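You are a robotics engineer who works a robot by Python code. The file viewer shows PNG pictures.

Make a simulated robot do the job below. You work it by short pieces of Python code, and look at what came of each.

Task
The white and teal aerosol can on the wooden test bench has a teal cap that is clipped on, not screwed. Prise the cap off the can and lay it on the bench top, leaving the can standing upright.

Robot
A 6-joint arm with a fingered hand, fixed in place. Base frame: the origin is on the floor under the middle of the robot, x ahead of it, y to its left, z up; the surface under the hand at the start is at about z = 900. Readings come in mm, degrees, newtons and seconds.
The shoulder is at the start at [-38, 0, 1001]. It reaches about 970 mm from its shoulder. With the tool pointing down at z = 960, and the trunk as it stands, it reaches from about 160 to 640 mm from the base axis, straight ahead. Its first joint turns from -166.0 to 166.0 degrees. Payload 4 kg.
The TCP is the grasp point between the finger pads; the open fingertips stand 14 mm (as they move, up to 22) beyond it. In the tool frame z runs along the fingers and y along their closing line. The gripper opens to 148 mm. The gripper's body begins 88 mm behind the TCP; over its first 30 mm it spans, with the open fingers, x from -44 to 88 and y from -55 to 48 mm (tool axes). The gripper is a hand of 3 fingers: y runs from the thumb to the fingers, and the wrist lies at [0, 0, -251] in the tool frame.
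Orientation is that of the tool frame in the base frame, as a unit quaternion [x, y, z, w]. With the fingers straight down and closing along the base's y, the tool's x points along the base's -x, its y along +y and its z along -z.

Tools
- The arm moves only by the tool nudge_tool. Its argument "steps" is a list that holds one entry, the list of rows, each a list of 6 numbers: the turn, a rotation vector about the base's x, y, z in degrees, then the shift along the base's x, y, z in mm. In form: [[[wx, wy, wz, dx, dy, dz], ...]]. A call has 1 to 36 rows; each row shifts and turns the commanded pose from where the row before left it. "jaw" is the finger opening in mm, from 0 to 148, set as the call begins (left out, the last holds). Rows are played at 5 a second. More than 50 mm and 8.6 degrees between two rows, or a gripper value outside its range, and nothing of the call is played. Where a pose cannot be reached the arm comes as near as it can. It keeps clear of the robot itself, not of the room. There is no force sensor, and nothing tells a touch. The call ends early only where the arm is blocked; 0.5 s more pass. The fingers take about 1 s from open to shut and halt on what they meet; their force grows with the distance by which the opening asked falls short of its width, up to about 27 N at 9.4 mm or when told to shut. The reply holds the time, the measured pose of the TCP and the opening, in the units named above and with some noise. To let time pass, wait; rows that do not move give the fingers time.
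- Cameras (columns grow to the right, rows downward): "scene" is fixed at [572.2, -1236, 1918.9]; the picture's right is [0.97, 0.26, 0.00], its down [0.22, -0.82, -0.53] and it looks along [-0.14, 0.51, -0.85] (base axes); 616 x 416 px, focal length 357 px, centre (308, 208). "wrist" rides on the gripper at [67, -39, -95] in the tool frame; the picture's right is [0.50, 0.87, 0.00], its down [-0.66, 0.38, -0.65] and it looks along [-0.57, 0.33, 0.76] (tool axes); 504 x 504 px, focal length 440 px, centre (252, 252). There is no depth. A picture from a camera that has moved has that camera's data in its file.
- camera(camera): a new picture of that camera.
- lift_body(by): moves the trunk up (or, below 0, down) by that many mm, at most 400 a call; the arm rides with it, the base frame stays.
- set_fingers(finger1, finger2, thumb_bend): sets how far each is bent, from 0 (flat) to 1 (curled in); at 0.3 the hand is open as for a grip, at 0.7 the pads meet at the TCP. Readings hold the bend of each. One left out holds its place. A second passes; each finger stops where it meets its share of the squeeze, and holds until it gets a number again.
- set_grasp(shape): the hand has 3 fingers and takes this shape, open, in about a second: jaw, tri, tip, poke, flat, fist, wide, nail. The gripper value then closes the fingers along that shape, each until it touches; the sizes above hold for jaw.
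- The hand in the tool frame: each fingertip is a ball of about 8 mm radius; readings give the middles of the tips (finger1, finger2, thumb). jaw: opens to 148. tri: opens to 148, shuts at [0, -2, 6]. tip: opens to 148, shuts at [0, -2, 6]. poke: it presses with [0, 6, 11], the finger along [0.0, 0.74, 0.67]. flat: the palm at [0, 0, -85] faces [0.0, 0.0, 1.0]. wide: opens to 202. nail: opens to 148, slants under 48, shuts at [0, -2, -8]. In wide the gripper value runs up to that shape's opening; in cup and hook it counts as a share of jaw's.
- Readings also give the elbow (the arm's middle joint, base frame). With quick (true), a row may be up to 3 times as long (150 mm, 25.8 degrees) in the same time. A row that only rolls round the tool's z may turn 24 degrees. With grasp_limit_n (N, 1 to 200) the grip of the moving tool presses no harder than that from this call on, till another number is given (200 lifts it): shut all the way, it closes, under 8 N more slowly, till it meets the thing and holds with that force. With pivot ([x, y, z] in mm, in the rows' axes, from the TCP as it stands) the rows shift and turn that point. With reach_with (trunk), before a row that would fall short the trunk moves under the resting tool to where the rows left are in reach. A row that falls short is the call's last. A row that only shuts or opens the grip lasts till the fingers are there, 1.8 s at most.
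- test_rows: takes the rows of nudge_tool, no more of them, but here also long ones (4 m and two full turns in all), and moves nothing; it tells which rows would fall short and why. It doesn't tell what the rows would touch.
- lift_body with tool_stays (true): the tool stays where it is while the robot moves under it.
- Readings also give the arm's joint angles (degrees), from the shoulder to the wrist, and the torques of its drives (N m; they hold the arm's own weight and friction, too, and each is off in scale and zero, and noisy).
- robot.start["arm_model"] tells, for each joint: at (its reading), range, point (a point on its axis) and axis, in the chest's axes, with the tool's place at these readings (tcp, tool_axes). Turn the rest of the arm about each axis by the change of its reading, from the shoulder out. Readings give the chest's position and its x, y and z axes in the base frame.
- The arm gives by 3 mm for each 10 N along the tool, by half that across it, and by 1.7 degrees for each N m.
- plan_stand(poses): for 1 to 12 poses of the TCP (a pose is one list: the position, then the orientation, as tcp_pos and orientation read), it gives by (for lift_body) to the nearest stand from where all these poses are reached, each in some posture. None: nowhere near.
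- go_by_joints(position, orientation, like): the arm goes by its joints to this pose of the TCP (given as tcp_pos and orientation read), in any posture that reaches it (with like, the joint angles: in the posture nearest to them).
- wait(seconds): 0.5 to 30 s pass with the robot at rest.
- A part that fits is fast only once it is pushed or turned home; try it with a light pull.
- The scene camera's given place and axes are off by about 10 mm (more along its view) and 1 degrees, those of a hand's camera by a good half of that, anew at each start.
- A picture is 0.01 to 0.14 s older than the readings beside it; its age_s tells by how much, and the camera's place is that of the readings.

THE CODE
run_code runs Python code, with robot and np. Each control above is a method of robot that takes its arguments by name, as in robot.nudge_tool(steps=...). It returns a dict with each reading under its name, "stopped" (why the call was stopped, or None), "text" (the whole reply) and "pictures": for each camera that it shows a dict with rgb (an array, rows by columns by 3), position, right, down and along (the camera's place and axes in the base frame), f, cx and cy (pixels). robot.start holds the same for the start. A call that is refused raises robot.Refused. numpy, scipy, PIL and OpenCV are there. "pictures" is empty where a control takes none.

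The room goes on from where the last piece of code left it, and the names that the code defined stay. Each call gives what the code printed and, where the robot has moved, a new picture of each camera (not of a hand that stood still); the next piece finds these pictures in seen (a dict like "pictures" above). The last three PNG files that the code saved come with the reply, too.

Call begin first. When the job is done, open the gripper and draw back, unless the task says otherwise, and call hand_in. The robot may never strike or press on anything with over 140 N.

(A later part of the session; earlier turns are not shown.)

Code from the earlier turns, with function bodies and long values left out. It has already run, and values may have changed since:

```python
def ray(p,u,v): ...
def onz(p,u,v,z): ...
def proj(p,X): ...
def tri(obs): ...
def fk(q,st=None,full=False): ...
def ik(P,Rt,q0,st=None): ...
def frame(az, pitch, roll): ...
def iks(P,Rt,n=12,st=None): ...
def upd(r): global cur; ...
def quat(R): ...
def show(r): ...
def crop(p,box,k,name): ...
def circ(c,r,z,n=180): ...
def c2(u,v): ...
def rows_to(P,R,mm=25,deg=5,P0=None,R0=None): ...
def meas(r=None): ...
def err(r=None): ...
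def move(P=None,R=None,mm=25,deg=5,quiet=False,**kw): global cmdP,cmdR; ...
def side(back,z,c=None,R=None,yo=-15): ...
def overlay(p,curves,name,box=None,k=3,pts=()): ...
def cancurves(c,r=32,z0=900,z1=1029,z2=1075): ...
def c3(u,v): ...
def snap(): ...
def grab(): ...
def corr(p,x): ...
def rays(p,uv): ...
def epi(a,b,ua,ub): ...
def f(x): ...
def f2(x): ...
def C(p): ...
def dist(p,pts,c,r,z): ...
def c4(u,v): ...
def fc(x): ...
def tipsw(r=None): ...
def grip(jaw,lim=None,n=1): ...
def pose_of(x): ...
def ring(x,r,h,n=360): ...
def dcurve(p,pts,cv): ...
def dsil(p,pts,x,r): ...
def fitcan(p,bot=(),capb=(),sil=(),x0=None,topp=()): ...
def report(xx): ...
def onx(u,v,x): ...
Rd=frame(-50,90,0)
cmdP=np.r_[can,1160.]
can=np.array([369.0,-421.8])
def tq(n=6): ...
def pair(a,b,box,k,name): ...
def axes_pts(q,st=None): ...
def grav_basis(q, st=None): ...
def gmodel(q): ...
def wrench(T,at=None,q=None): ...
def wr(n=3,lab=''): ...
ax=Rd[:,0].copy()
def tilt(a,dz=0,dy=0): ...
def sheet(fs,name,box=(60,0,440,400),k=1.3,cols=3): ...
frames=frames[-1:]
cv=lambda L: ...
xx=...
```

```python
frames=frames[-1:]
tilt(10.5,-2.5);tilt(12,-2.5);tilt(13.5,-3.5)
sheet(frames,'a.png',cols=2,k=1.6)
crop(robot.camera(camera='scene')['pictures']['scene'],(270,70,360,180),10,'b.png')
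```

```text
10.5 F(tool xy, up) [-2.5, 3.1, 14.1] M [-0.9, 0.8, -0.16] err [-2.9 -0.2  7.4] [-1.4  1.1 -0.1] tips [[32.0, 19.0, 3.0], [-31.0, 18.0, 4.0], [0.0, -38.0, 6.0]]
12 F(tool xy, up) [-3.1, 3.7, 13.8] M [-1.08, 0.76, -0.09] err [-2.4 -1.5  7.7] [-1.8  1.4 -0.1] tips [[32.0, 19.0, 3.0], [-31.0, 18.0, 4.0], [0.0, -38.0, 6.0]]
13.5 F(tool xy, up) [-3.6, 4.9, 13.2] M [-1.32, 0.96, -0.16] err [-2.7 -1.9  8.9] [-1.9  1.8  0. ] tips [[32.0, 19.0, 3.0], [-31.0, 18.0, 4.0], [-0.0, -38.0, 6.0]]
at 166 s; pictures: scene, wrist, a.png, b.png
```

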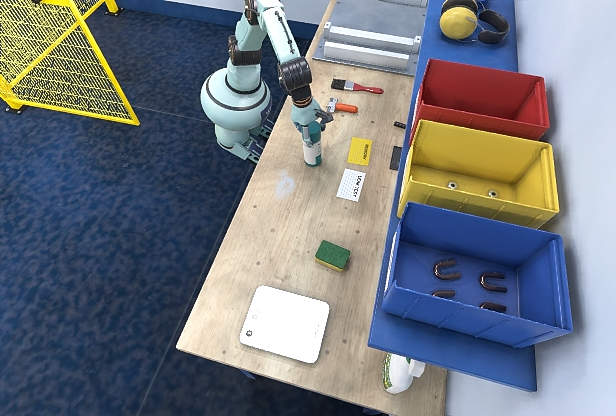

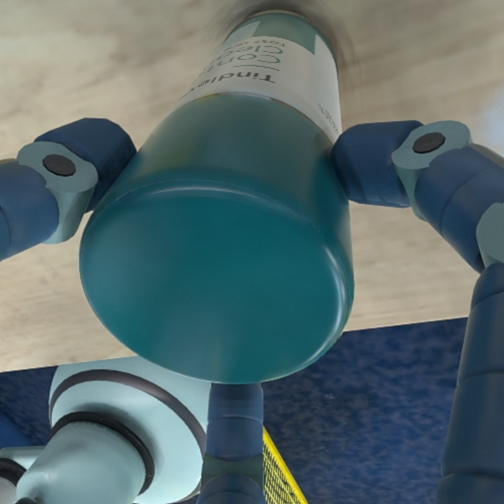

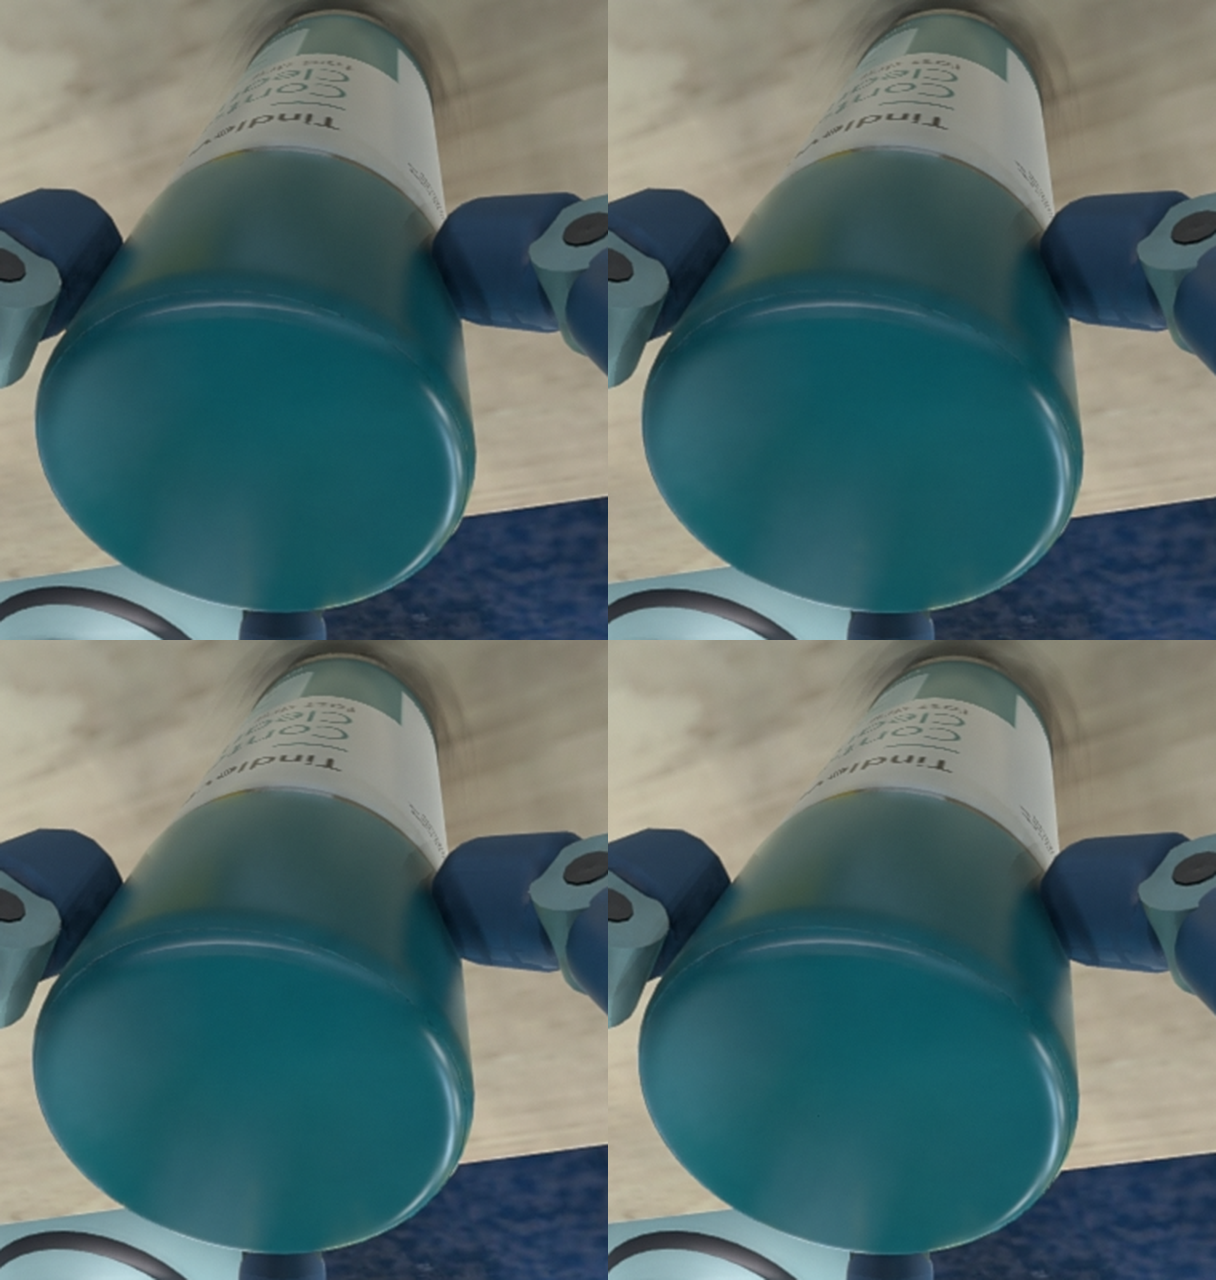

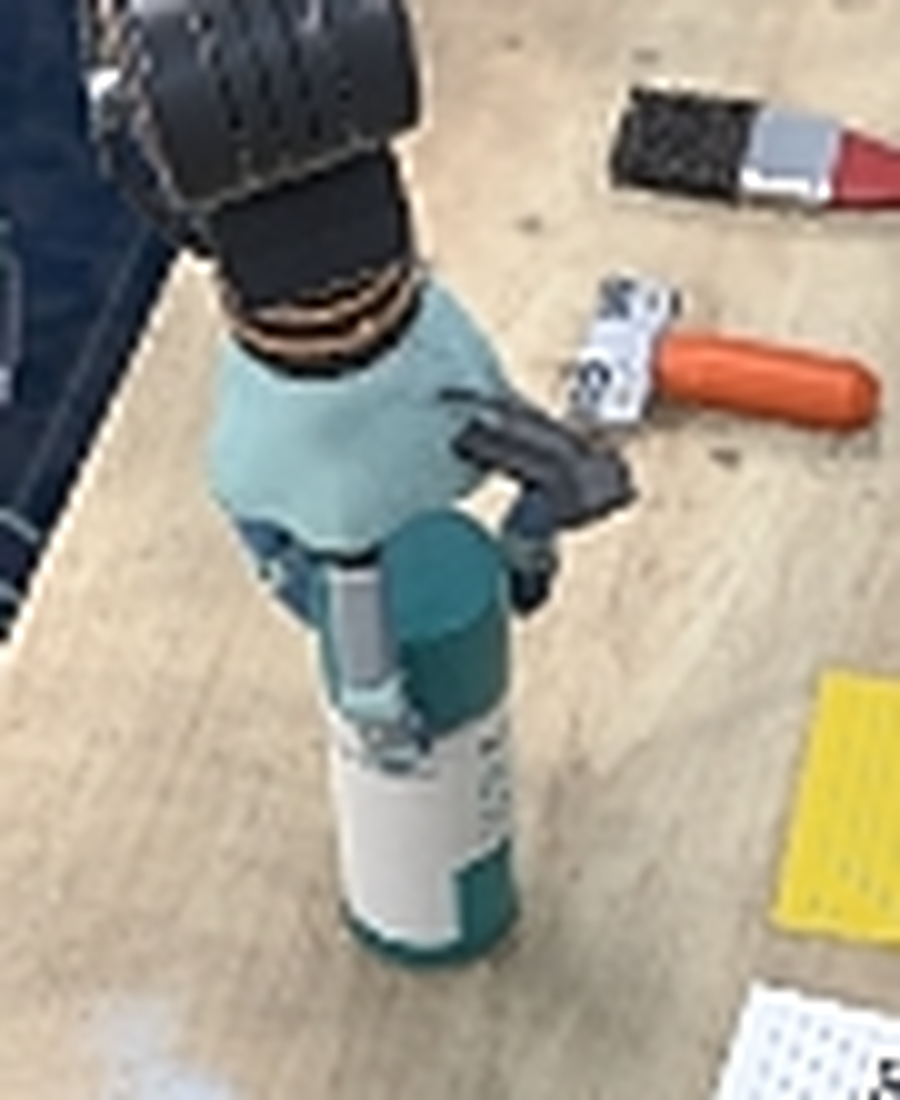

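```python
frames=frames[-1:]
def mom(): return -err()[1]@ax/1.7
last=mom()
for a,dz in ((15,-5),(16.5,-6.5),(18,-8)):
    tilt(a,dz);m=mom();print('   moment',round(m,2))
    if m<last-0.35: break
    last=m
sheet(frames,'a.png',cols=2,k=1.6)
crop(robot.camera(camera='scene')['pictures']['scene'],(270,70,360,180),10,'b.png')
```

```text
15 F(tool xy, up) [-1.7, 3.9, 14.9] M [-1.29, 0.67, -0.14] err [-3.4 -1.   8. ] [-1.7  1.4 -0. ] tips [[33.0, 18.0, 4.0], [-31.0, 16.0, 3.0], [-0.0, -39.0, 6.0]]
   moment 1.28
16.5 F(tool xy, up) [-3.0, 4.2, 17.9] M [-1.3, 0.88, -0.22] err [-4.2 -1.   8.1] [-1.9  1.4 -0. ] tips [[32.0, 17.0, 2.0], [-31.0, 16.0, 3.0], [-0.0, -40.0, 6.0]]
   moment 1.34
18 F(tool xy, up) [-0.3, 5.1, 19.5] M [-1.44, 0.33, -0.09] err [-4.4 -0.1 10.2] [-2.1  1.8 -0.3] tips [[33.0, 17.0, 2.0], [-30.0, 16.0, 2.0], [-0.0, -40.0, 6.0]]
   moment 1.58
at 172 s; pictures: scene, wrist, a.png, b.png
```

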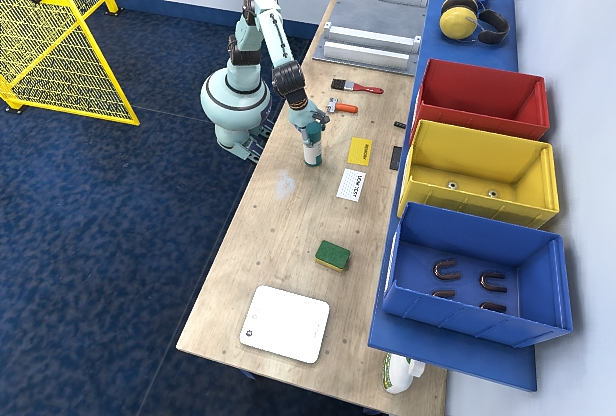

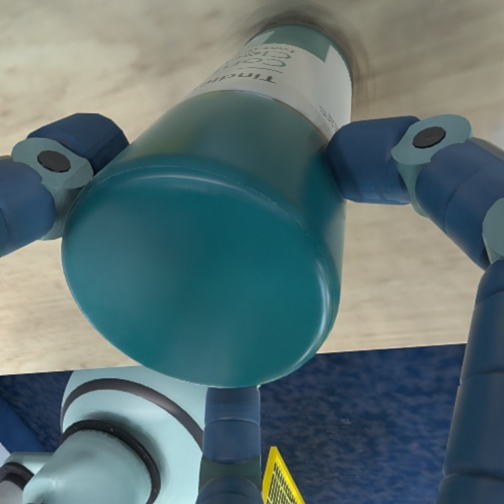

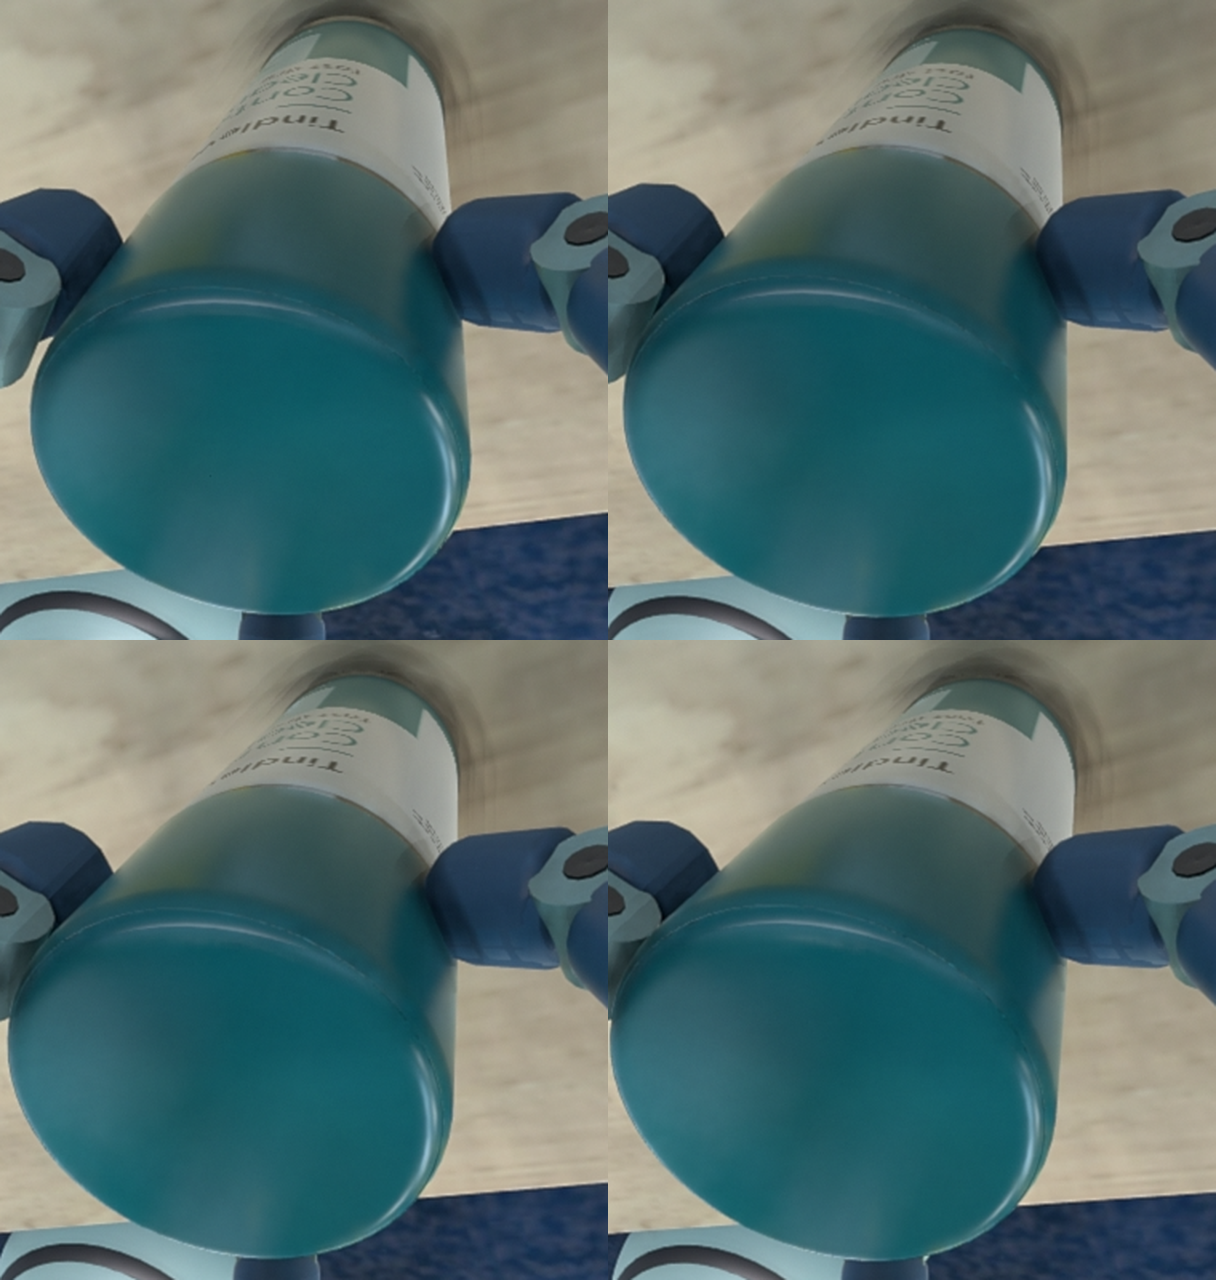

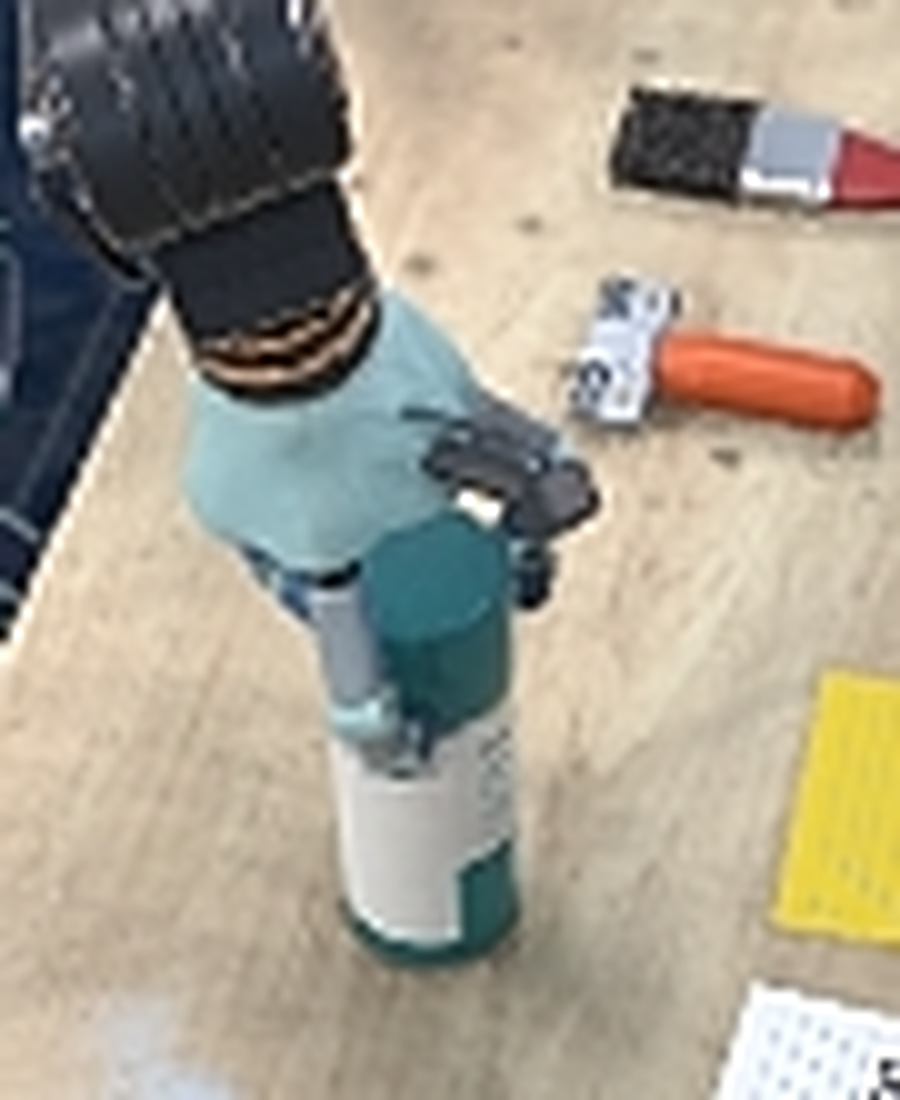

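```python
frames=frames[-1:]
last=mom()
for a,dz in ((19.5,-8),(21,-8),(22.5,-8)):
    tilt(a,dz);m=mom();print('   moment',round(m,2))
    if m<last-0.35: break
    last=m
sheet(frames,'a.png',box=(20,0,440,400),cols=2,k=1.6)
crop(robot.camera(camera='scene')['pictures']['scene'],(270,70,360,180),10,'b.png')
```

```text
19.5 F(tool xy, up) [-3.0, 5.6, 20.0] M [-1.55, 0.88, -0.24] err [-3.6 -1.1  9.6] [-2.4  1.9 -0.3] tips [[33.0, 17.0, 2.0], [-30.0, 16.0, 2.0], [-0.0, -40.0, 6.0]]
   moment 1.74
21 F(tool xy, up) [-4.6, 6.0, 18.3] M [-1.63, 1.1, -0.37] err [-5.5 -2.3 10.6] [-2.3  1.9 -0.1] tips [[33.0, 17.0, 2.0], [-30.0, 16.0, 2.0], [-0.0, -40.0, 6.0]]
   moment 1.73
22.5 F(tool xy, up) [-4.0, 7.2, 18.1] M [-1.72, 1.0, -0.41] err [-4.5 -2.4  9.1] [-2.5  2.3 -0.3] tips [[33.0, 17.0, 2.0], [-29.0, 17.0, 2.0], [-0.0, -40.0, 6.0]]
   moment 1.97
at 177 s; pictures: scene, wrist, a.png, b.png
```

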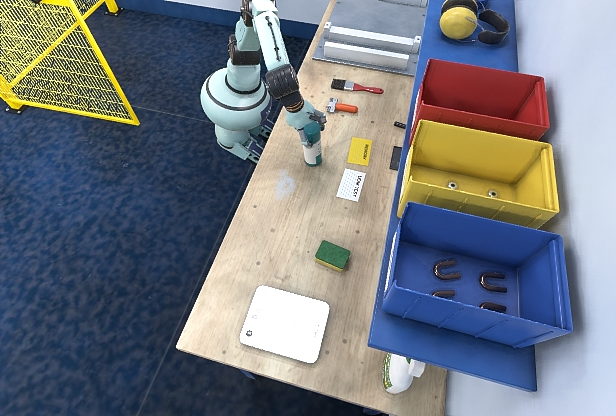

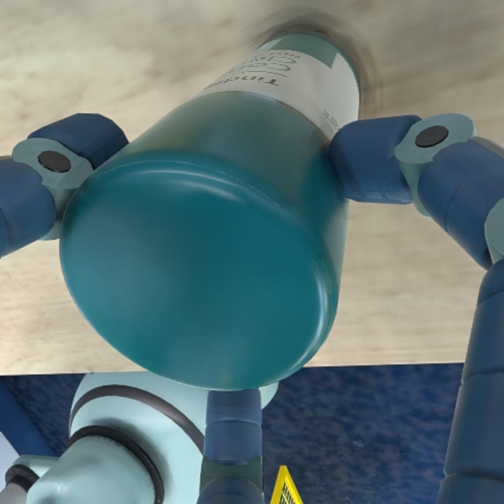

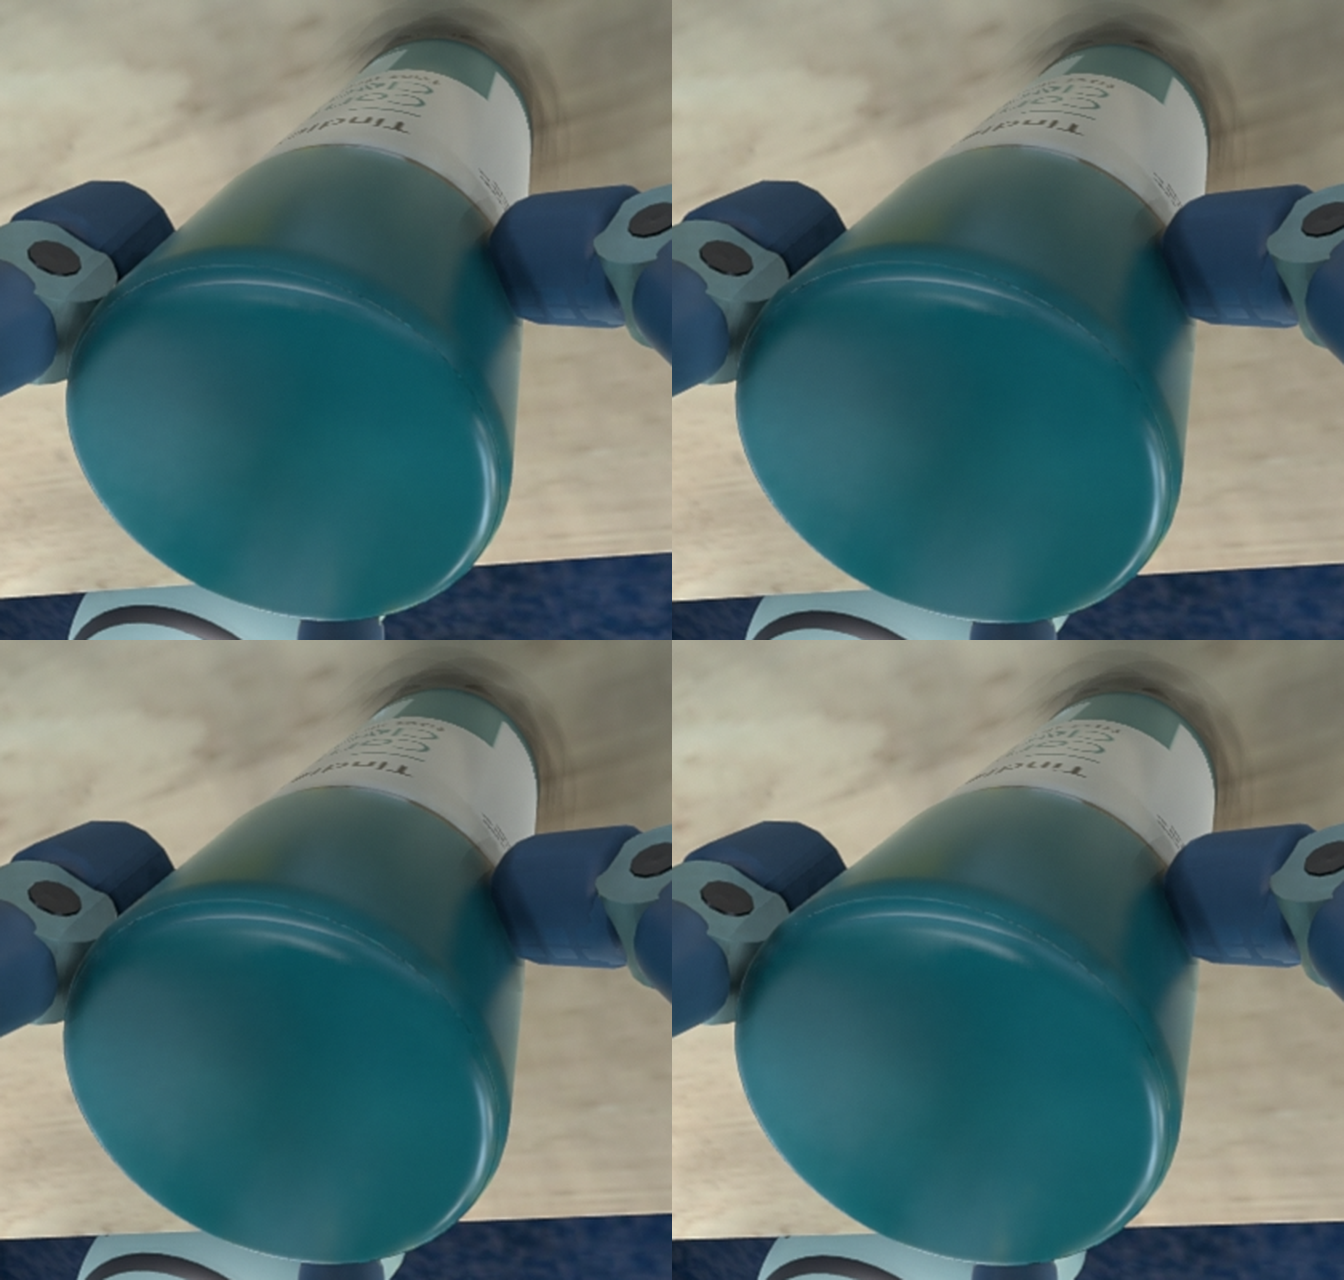

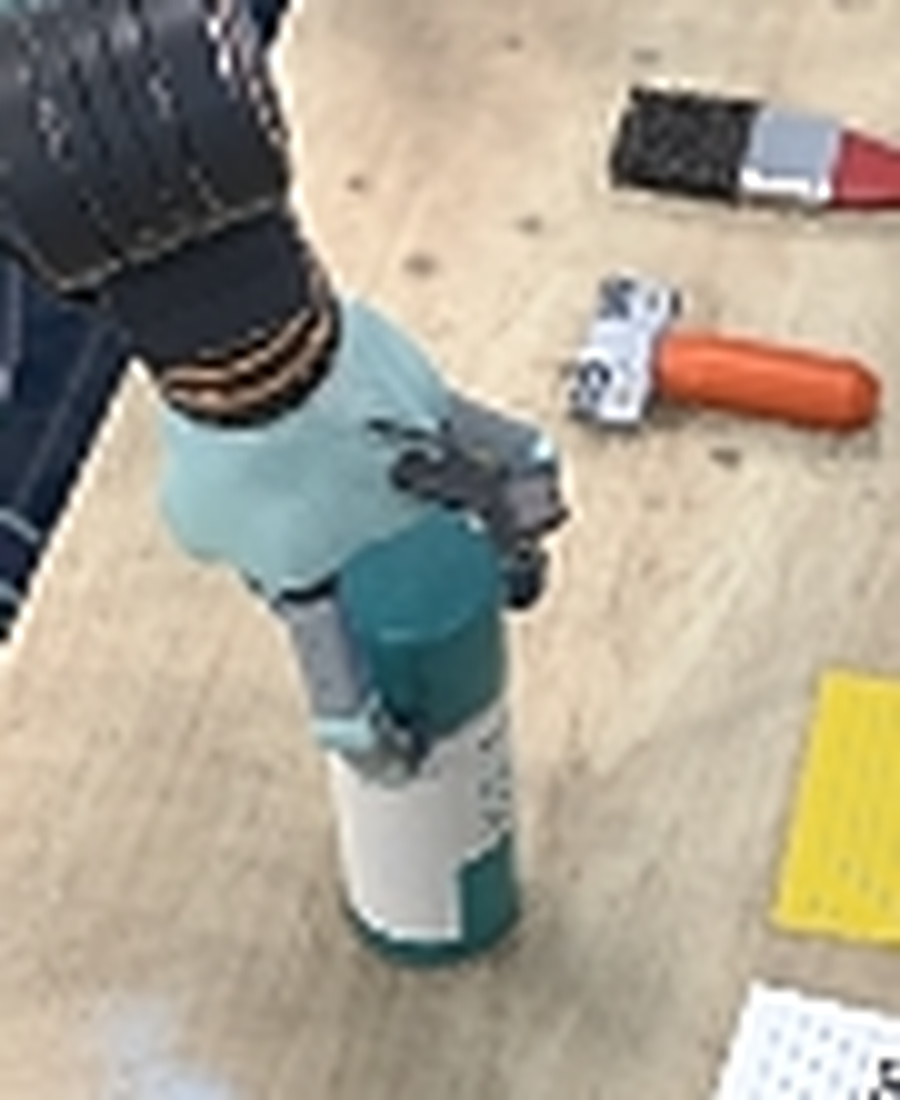

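```python
crop(frames[-1],(40,0,400,400),3.2,'a.png')
```

```text
at 177 s; pictures: a.png
```

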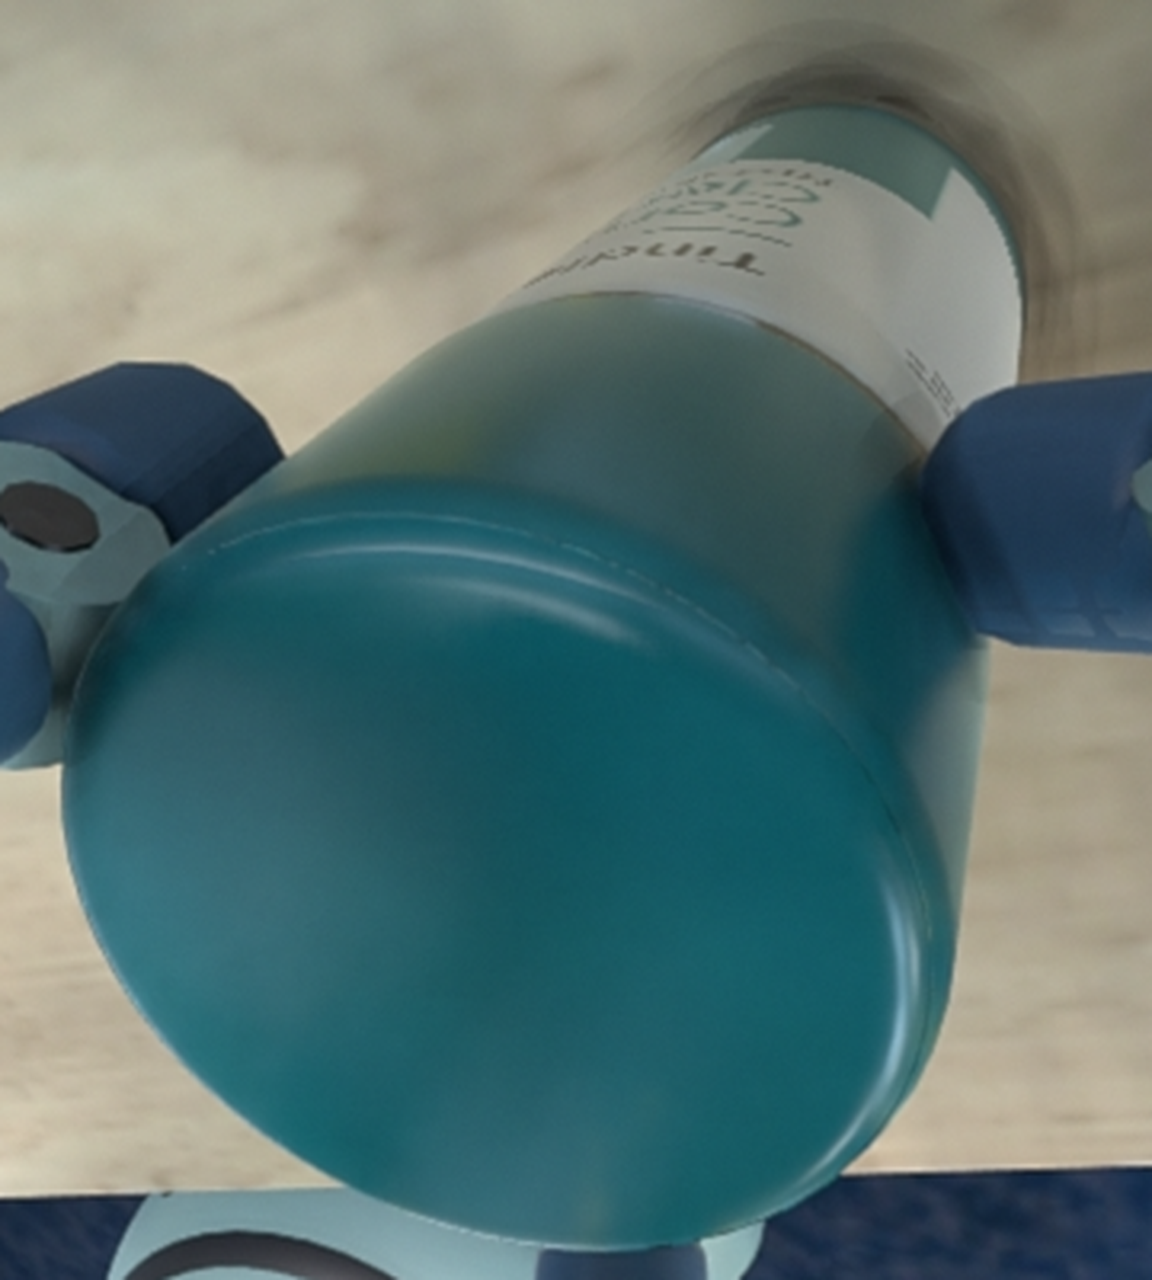

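```python
cv=lambda L:[(40+u/3.2,v/3.2) for u,v in L]
xx=fitcan(frames[-1],cv([(740,125),(790,104),(850,99),(910,112),(970,160),(1012,225)]),cv([(480,322),(540,300),(620,293),(700,303),(790,340),(870,400),(915,450)]),cv([(530,283),(690,165),(1022,350)]),np.r_[can,900,0,0],cv([(62,790),(95,945),(210,1090),(380,1202),(590,1249),(780,1215),(900,1105),(945,990)]))
report(xx)
frames=frames[-1:]
for a,dz in ((19,-6),(16,-3),(13,0)): tilt(a,dz)
sheet(frames,'a.png',box=(20,0,440,400),cols=2,k=1.6)
```

```text
[ 374.2 -417.9  903.2    3.1   -3.6] [-0.2  0.1  0.3  1.  -0.5 -0.3  0.1  0.8  0.5  0.5 -0.5 -1.6 -2.  -0.5 -0.6  0.8  0.1  1.4 -0.3 -0.3 -1.1 -0.2 -0.6  2.8]
axis [-0.062, -0.054, 0.997] tool: base [  0.3  32.8 136.7] axis [0.009, -0.249, -0.968] lowest 900.5144524939317
  tip h 134.3 r 36.6 ang -80
  tip h 133.8 r 35.9 ang 160
  tip h 144.3 r 38.3 ang 43
19 F(tool xy, up) [-2.1, 4.5, 15.0] M [-1.11, 0.57, -0.17] err [-3.4 -0.1  7.2] [-1.9  1.4 -0.1] tips [[33.0, 17.0, 2.0], [-30.0, 16.0, 2.0], [-0.0, -40.0, 6.0]]
16 F(tool xy, up) [0.8, 3.0, 9.9] M [-0.76, -0.06, 0.04] err [-3.2 -0.   5.4] [-0.8  0.9 -0.2] tips [[34.0, 18.0, 3.0], [-30.0, 16.0, 2.0], [-0.0, -40.0, 6.0]]
13 F(tool xy, up) [0.8, 0.6, 5.0] M [-0.59, -0.08, -0.01] err [-2.3 -0.6  2.7] [-0.4  0.4 -0.1] tips [[34.0, 18.0, 3.0], [-30.0, 17.0, 3.0], [0.0, -39.0, 6.0]]
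at 184 s; pictures: scene, wrist, a.png
```

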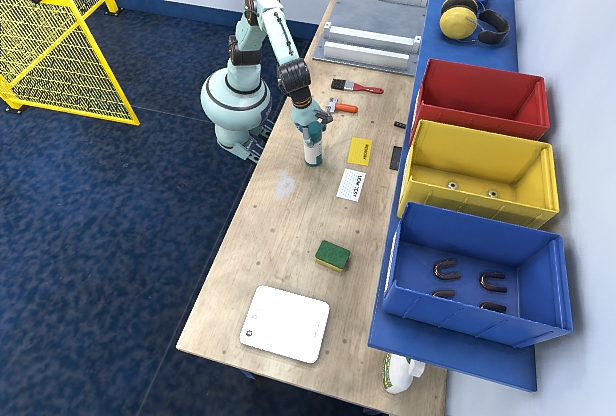

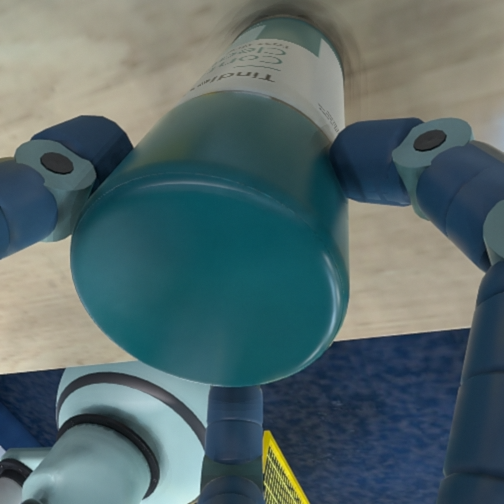

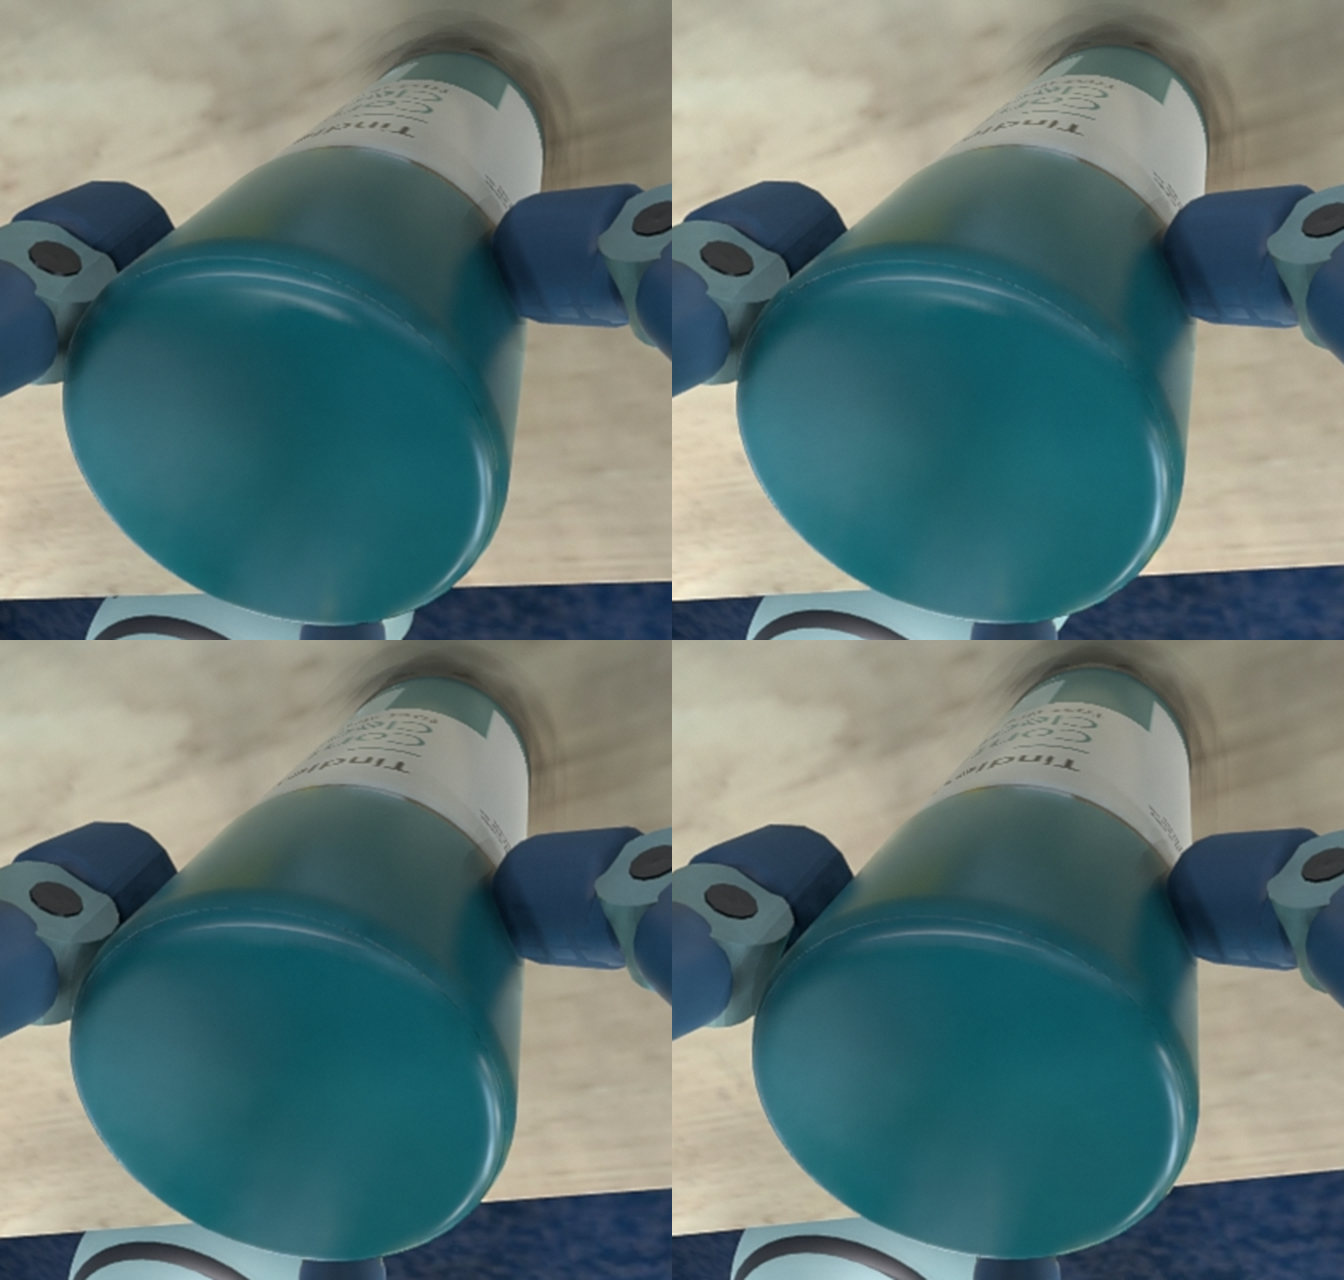

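```python
frames=frames[-1:]
tilt(9,2,-3);tilt(7,4,-5);tilt(7,11,-5)
sheet(frames,'a.png',box=(20,0,440,400),cols=2,k=1.6)
crop(robot.camera(camera='scene')['pictures']['scene'],(270,70,360,180),10,'b.png')
```

```text
9 F(tool xy, up) [0.2, -0.3, 2.8] M [-0.09, -0.05, 0.0] err [-1.3  1.2  0.7] [-0.1  0.3  0.1] tips [[33.0, 18.0, 4.0], [-30.0, 17.0, 3.0], [0.0, -39.0, 6.0]]
7 F(tool xy, up) [1.5, -0.2, -3.0] M [-0.04, -0.37, -0.01] err [1.8 1.  0.4] [-0.  -0.3  0.2] tips [[33.0, 18.0, 4.0], [-30.0, 17.0, 4.0], [0.0, -39.0, 6.0]]
7 F(tool xy, up) [2.9, -0.2, -2.3] M [-0.07, -0.76, 0.08] err [-0.1 -0.7 -1. ] [-0.  -0.3  0.2] tips [[33.0, 18.0, 4.0], [-30.0, 17.0, 4.0], [0.0, -39.0, 6.0]]
at 191 s; pictures: scene, wrist, a.png, b.png
```

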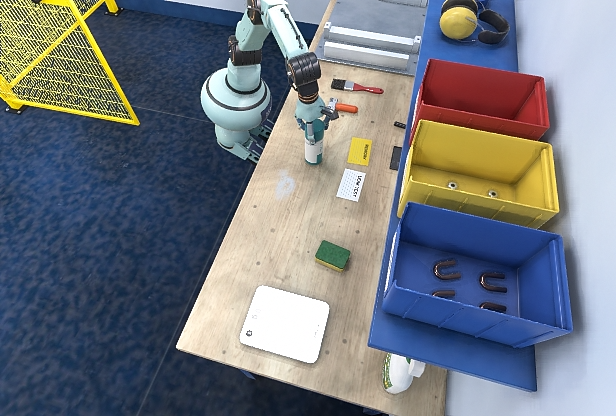

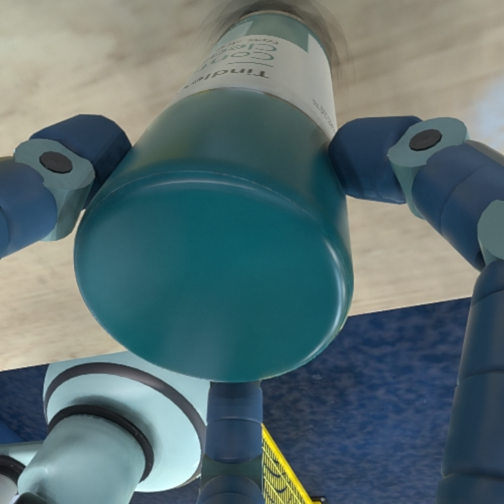

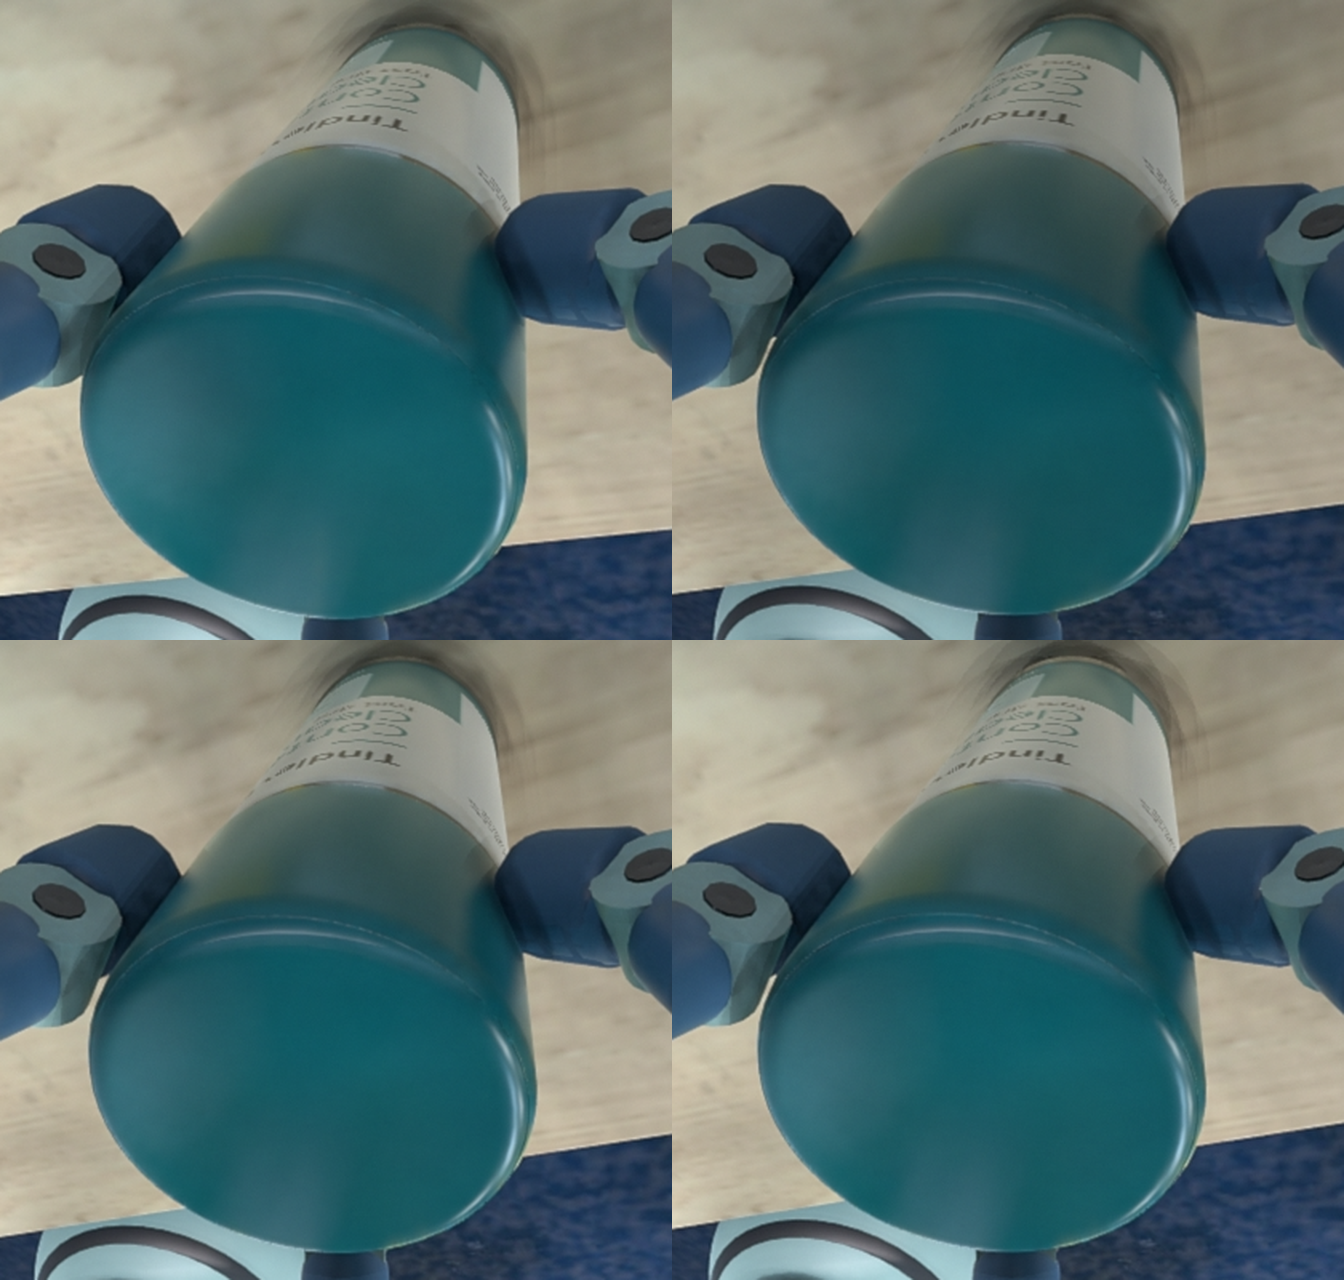

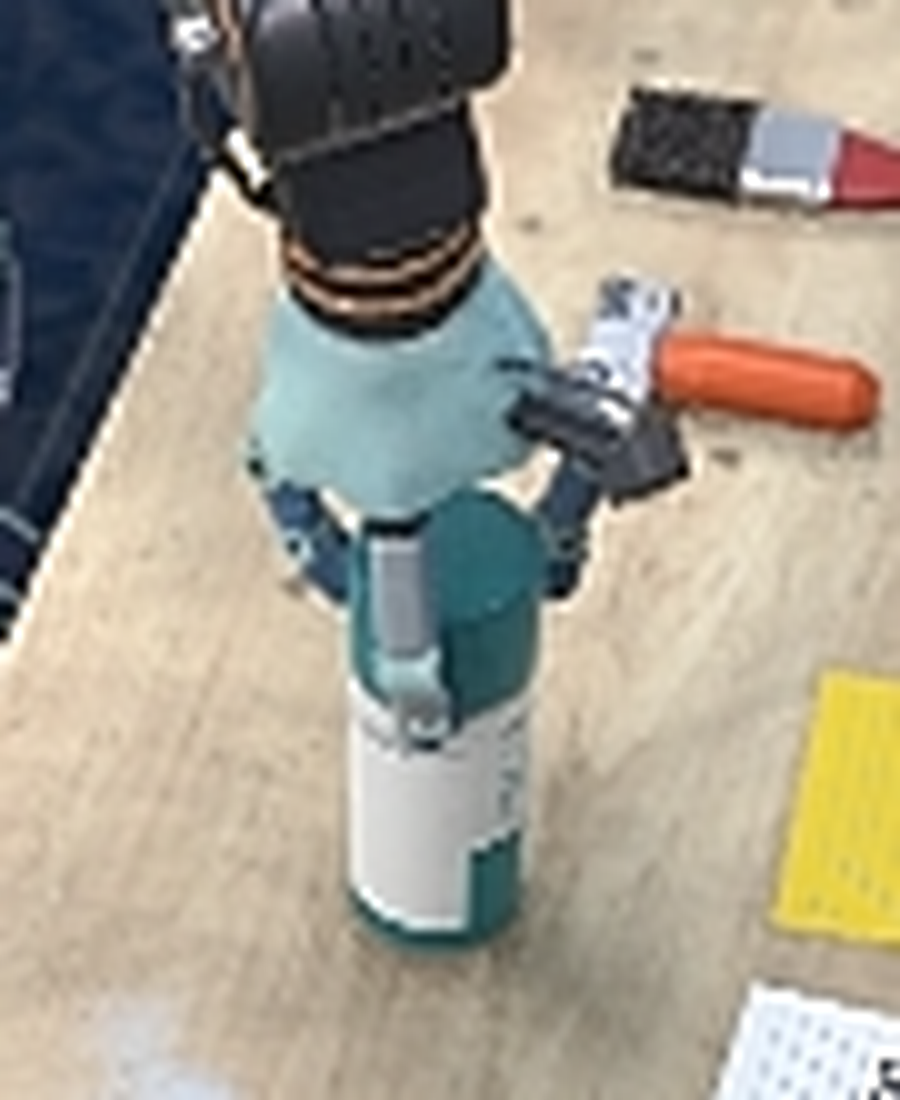

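```python
tilt(7,3,-5);tilt(7,1.5,-5)
r=grip(80,None,4);r=grip(120,None,3)
r=move(cmdP+[0,0,65],Rd,mm=8)
r=upd(robot.wait(seconds=0.5))
Wb=C(robot.camera(camera='wrist')['pictures']['wrist'])
overlay(Wb,cancurves([373.5,-418.5],32.5)+[circ([373.5,-418.5],30,1075)],'a.png',None,2)
```

```text
7 F(tool xy, up) [1.3, 0.3, -3.4] M [0.11, -0.31, -0.02] err [1.  0.9 1.1] [-0.  -0.3  0.2] tips [[33.0, 18.0, 4.0], [-30.0, 17.0, 4.0], [0.0, -39.0, 6.0]]
7 F(tool xy, up) [-0.9, -0.0, 0.8] M [-0.09, 0.07, -0.03] err [0.7 1.  2. ] [-0.2 -0.3  0.2] tips [[33.0, 18.0, 4.0], [-30.0, 17.0, 4.0], [0.0, -39.0, 6.0]]
t 196.1 stopped None tcp [372.7, -418.6, 1044.3] q [0.905, -0.42, 0.028, -0.056] gap 80.4 bend [0.48, 0.48, 0.48]
  tips [[41.6, 23.3, 5.2], [-41.3, 24.8, 6.2], [-0.4, -48.2, 5.5]] 
  joints [53.8, 25.9, 0.0, 63.5, 16.2, 84.3, 85.0] torq [2.16, -18.91, -0.35, -6.63, 0.08, -0.04, -0.02]
t 197.4 stopped None tcp [372.7, -418.6, 1044.4] q [0.905, -0.42, 0.028, -0.056] gap 118.6 bend [0.37, 0.37, 0.38]
  tips [[58.8, 33.7, 6.0], [-58.8, 34.0, 6.6], [-0.6, -68.4, 6.2]] 
  joints [53.8, 25.9, 0.0, 63.5, 16.2, 84.3, 85.0] torq [2.19, -18.65, -0.13, -7.04, 0.1, -0.07, -0.01]
t 199.6 stopped None tcp [371.4, -417.4, 1108.3] q [0.907, -0.422, 0.0, 0.0] gap 118.6 bend [0.37, 0.37, 0.38]
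  tips [[58.8, 33.7, 6.0], [-58.8, 34.0, 6.6], [-0.6, -68.4, 6.2]] 
  joints [51.6, 27.2, 0.0, 49.7, 8.9, 96.0, 89.8] torq [1.66, -18.47, -0.23, -6.87, 0.04, -0.01, 0.0]
  err [-0.9  1.7 -0.7] [0.  0.  0.1]
at 200 s; pictures: scene, wrist, a.png
```

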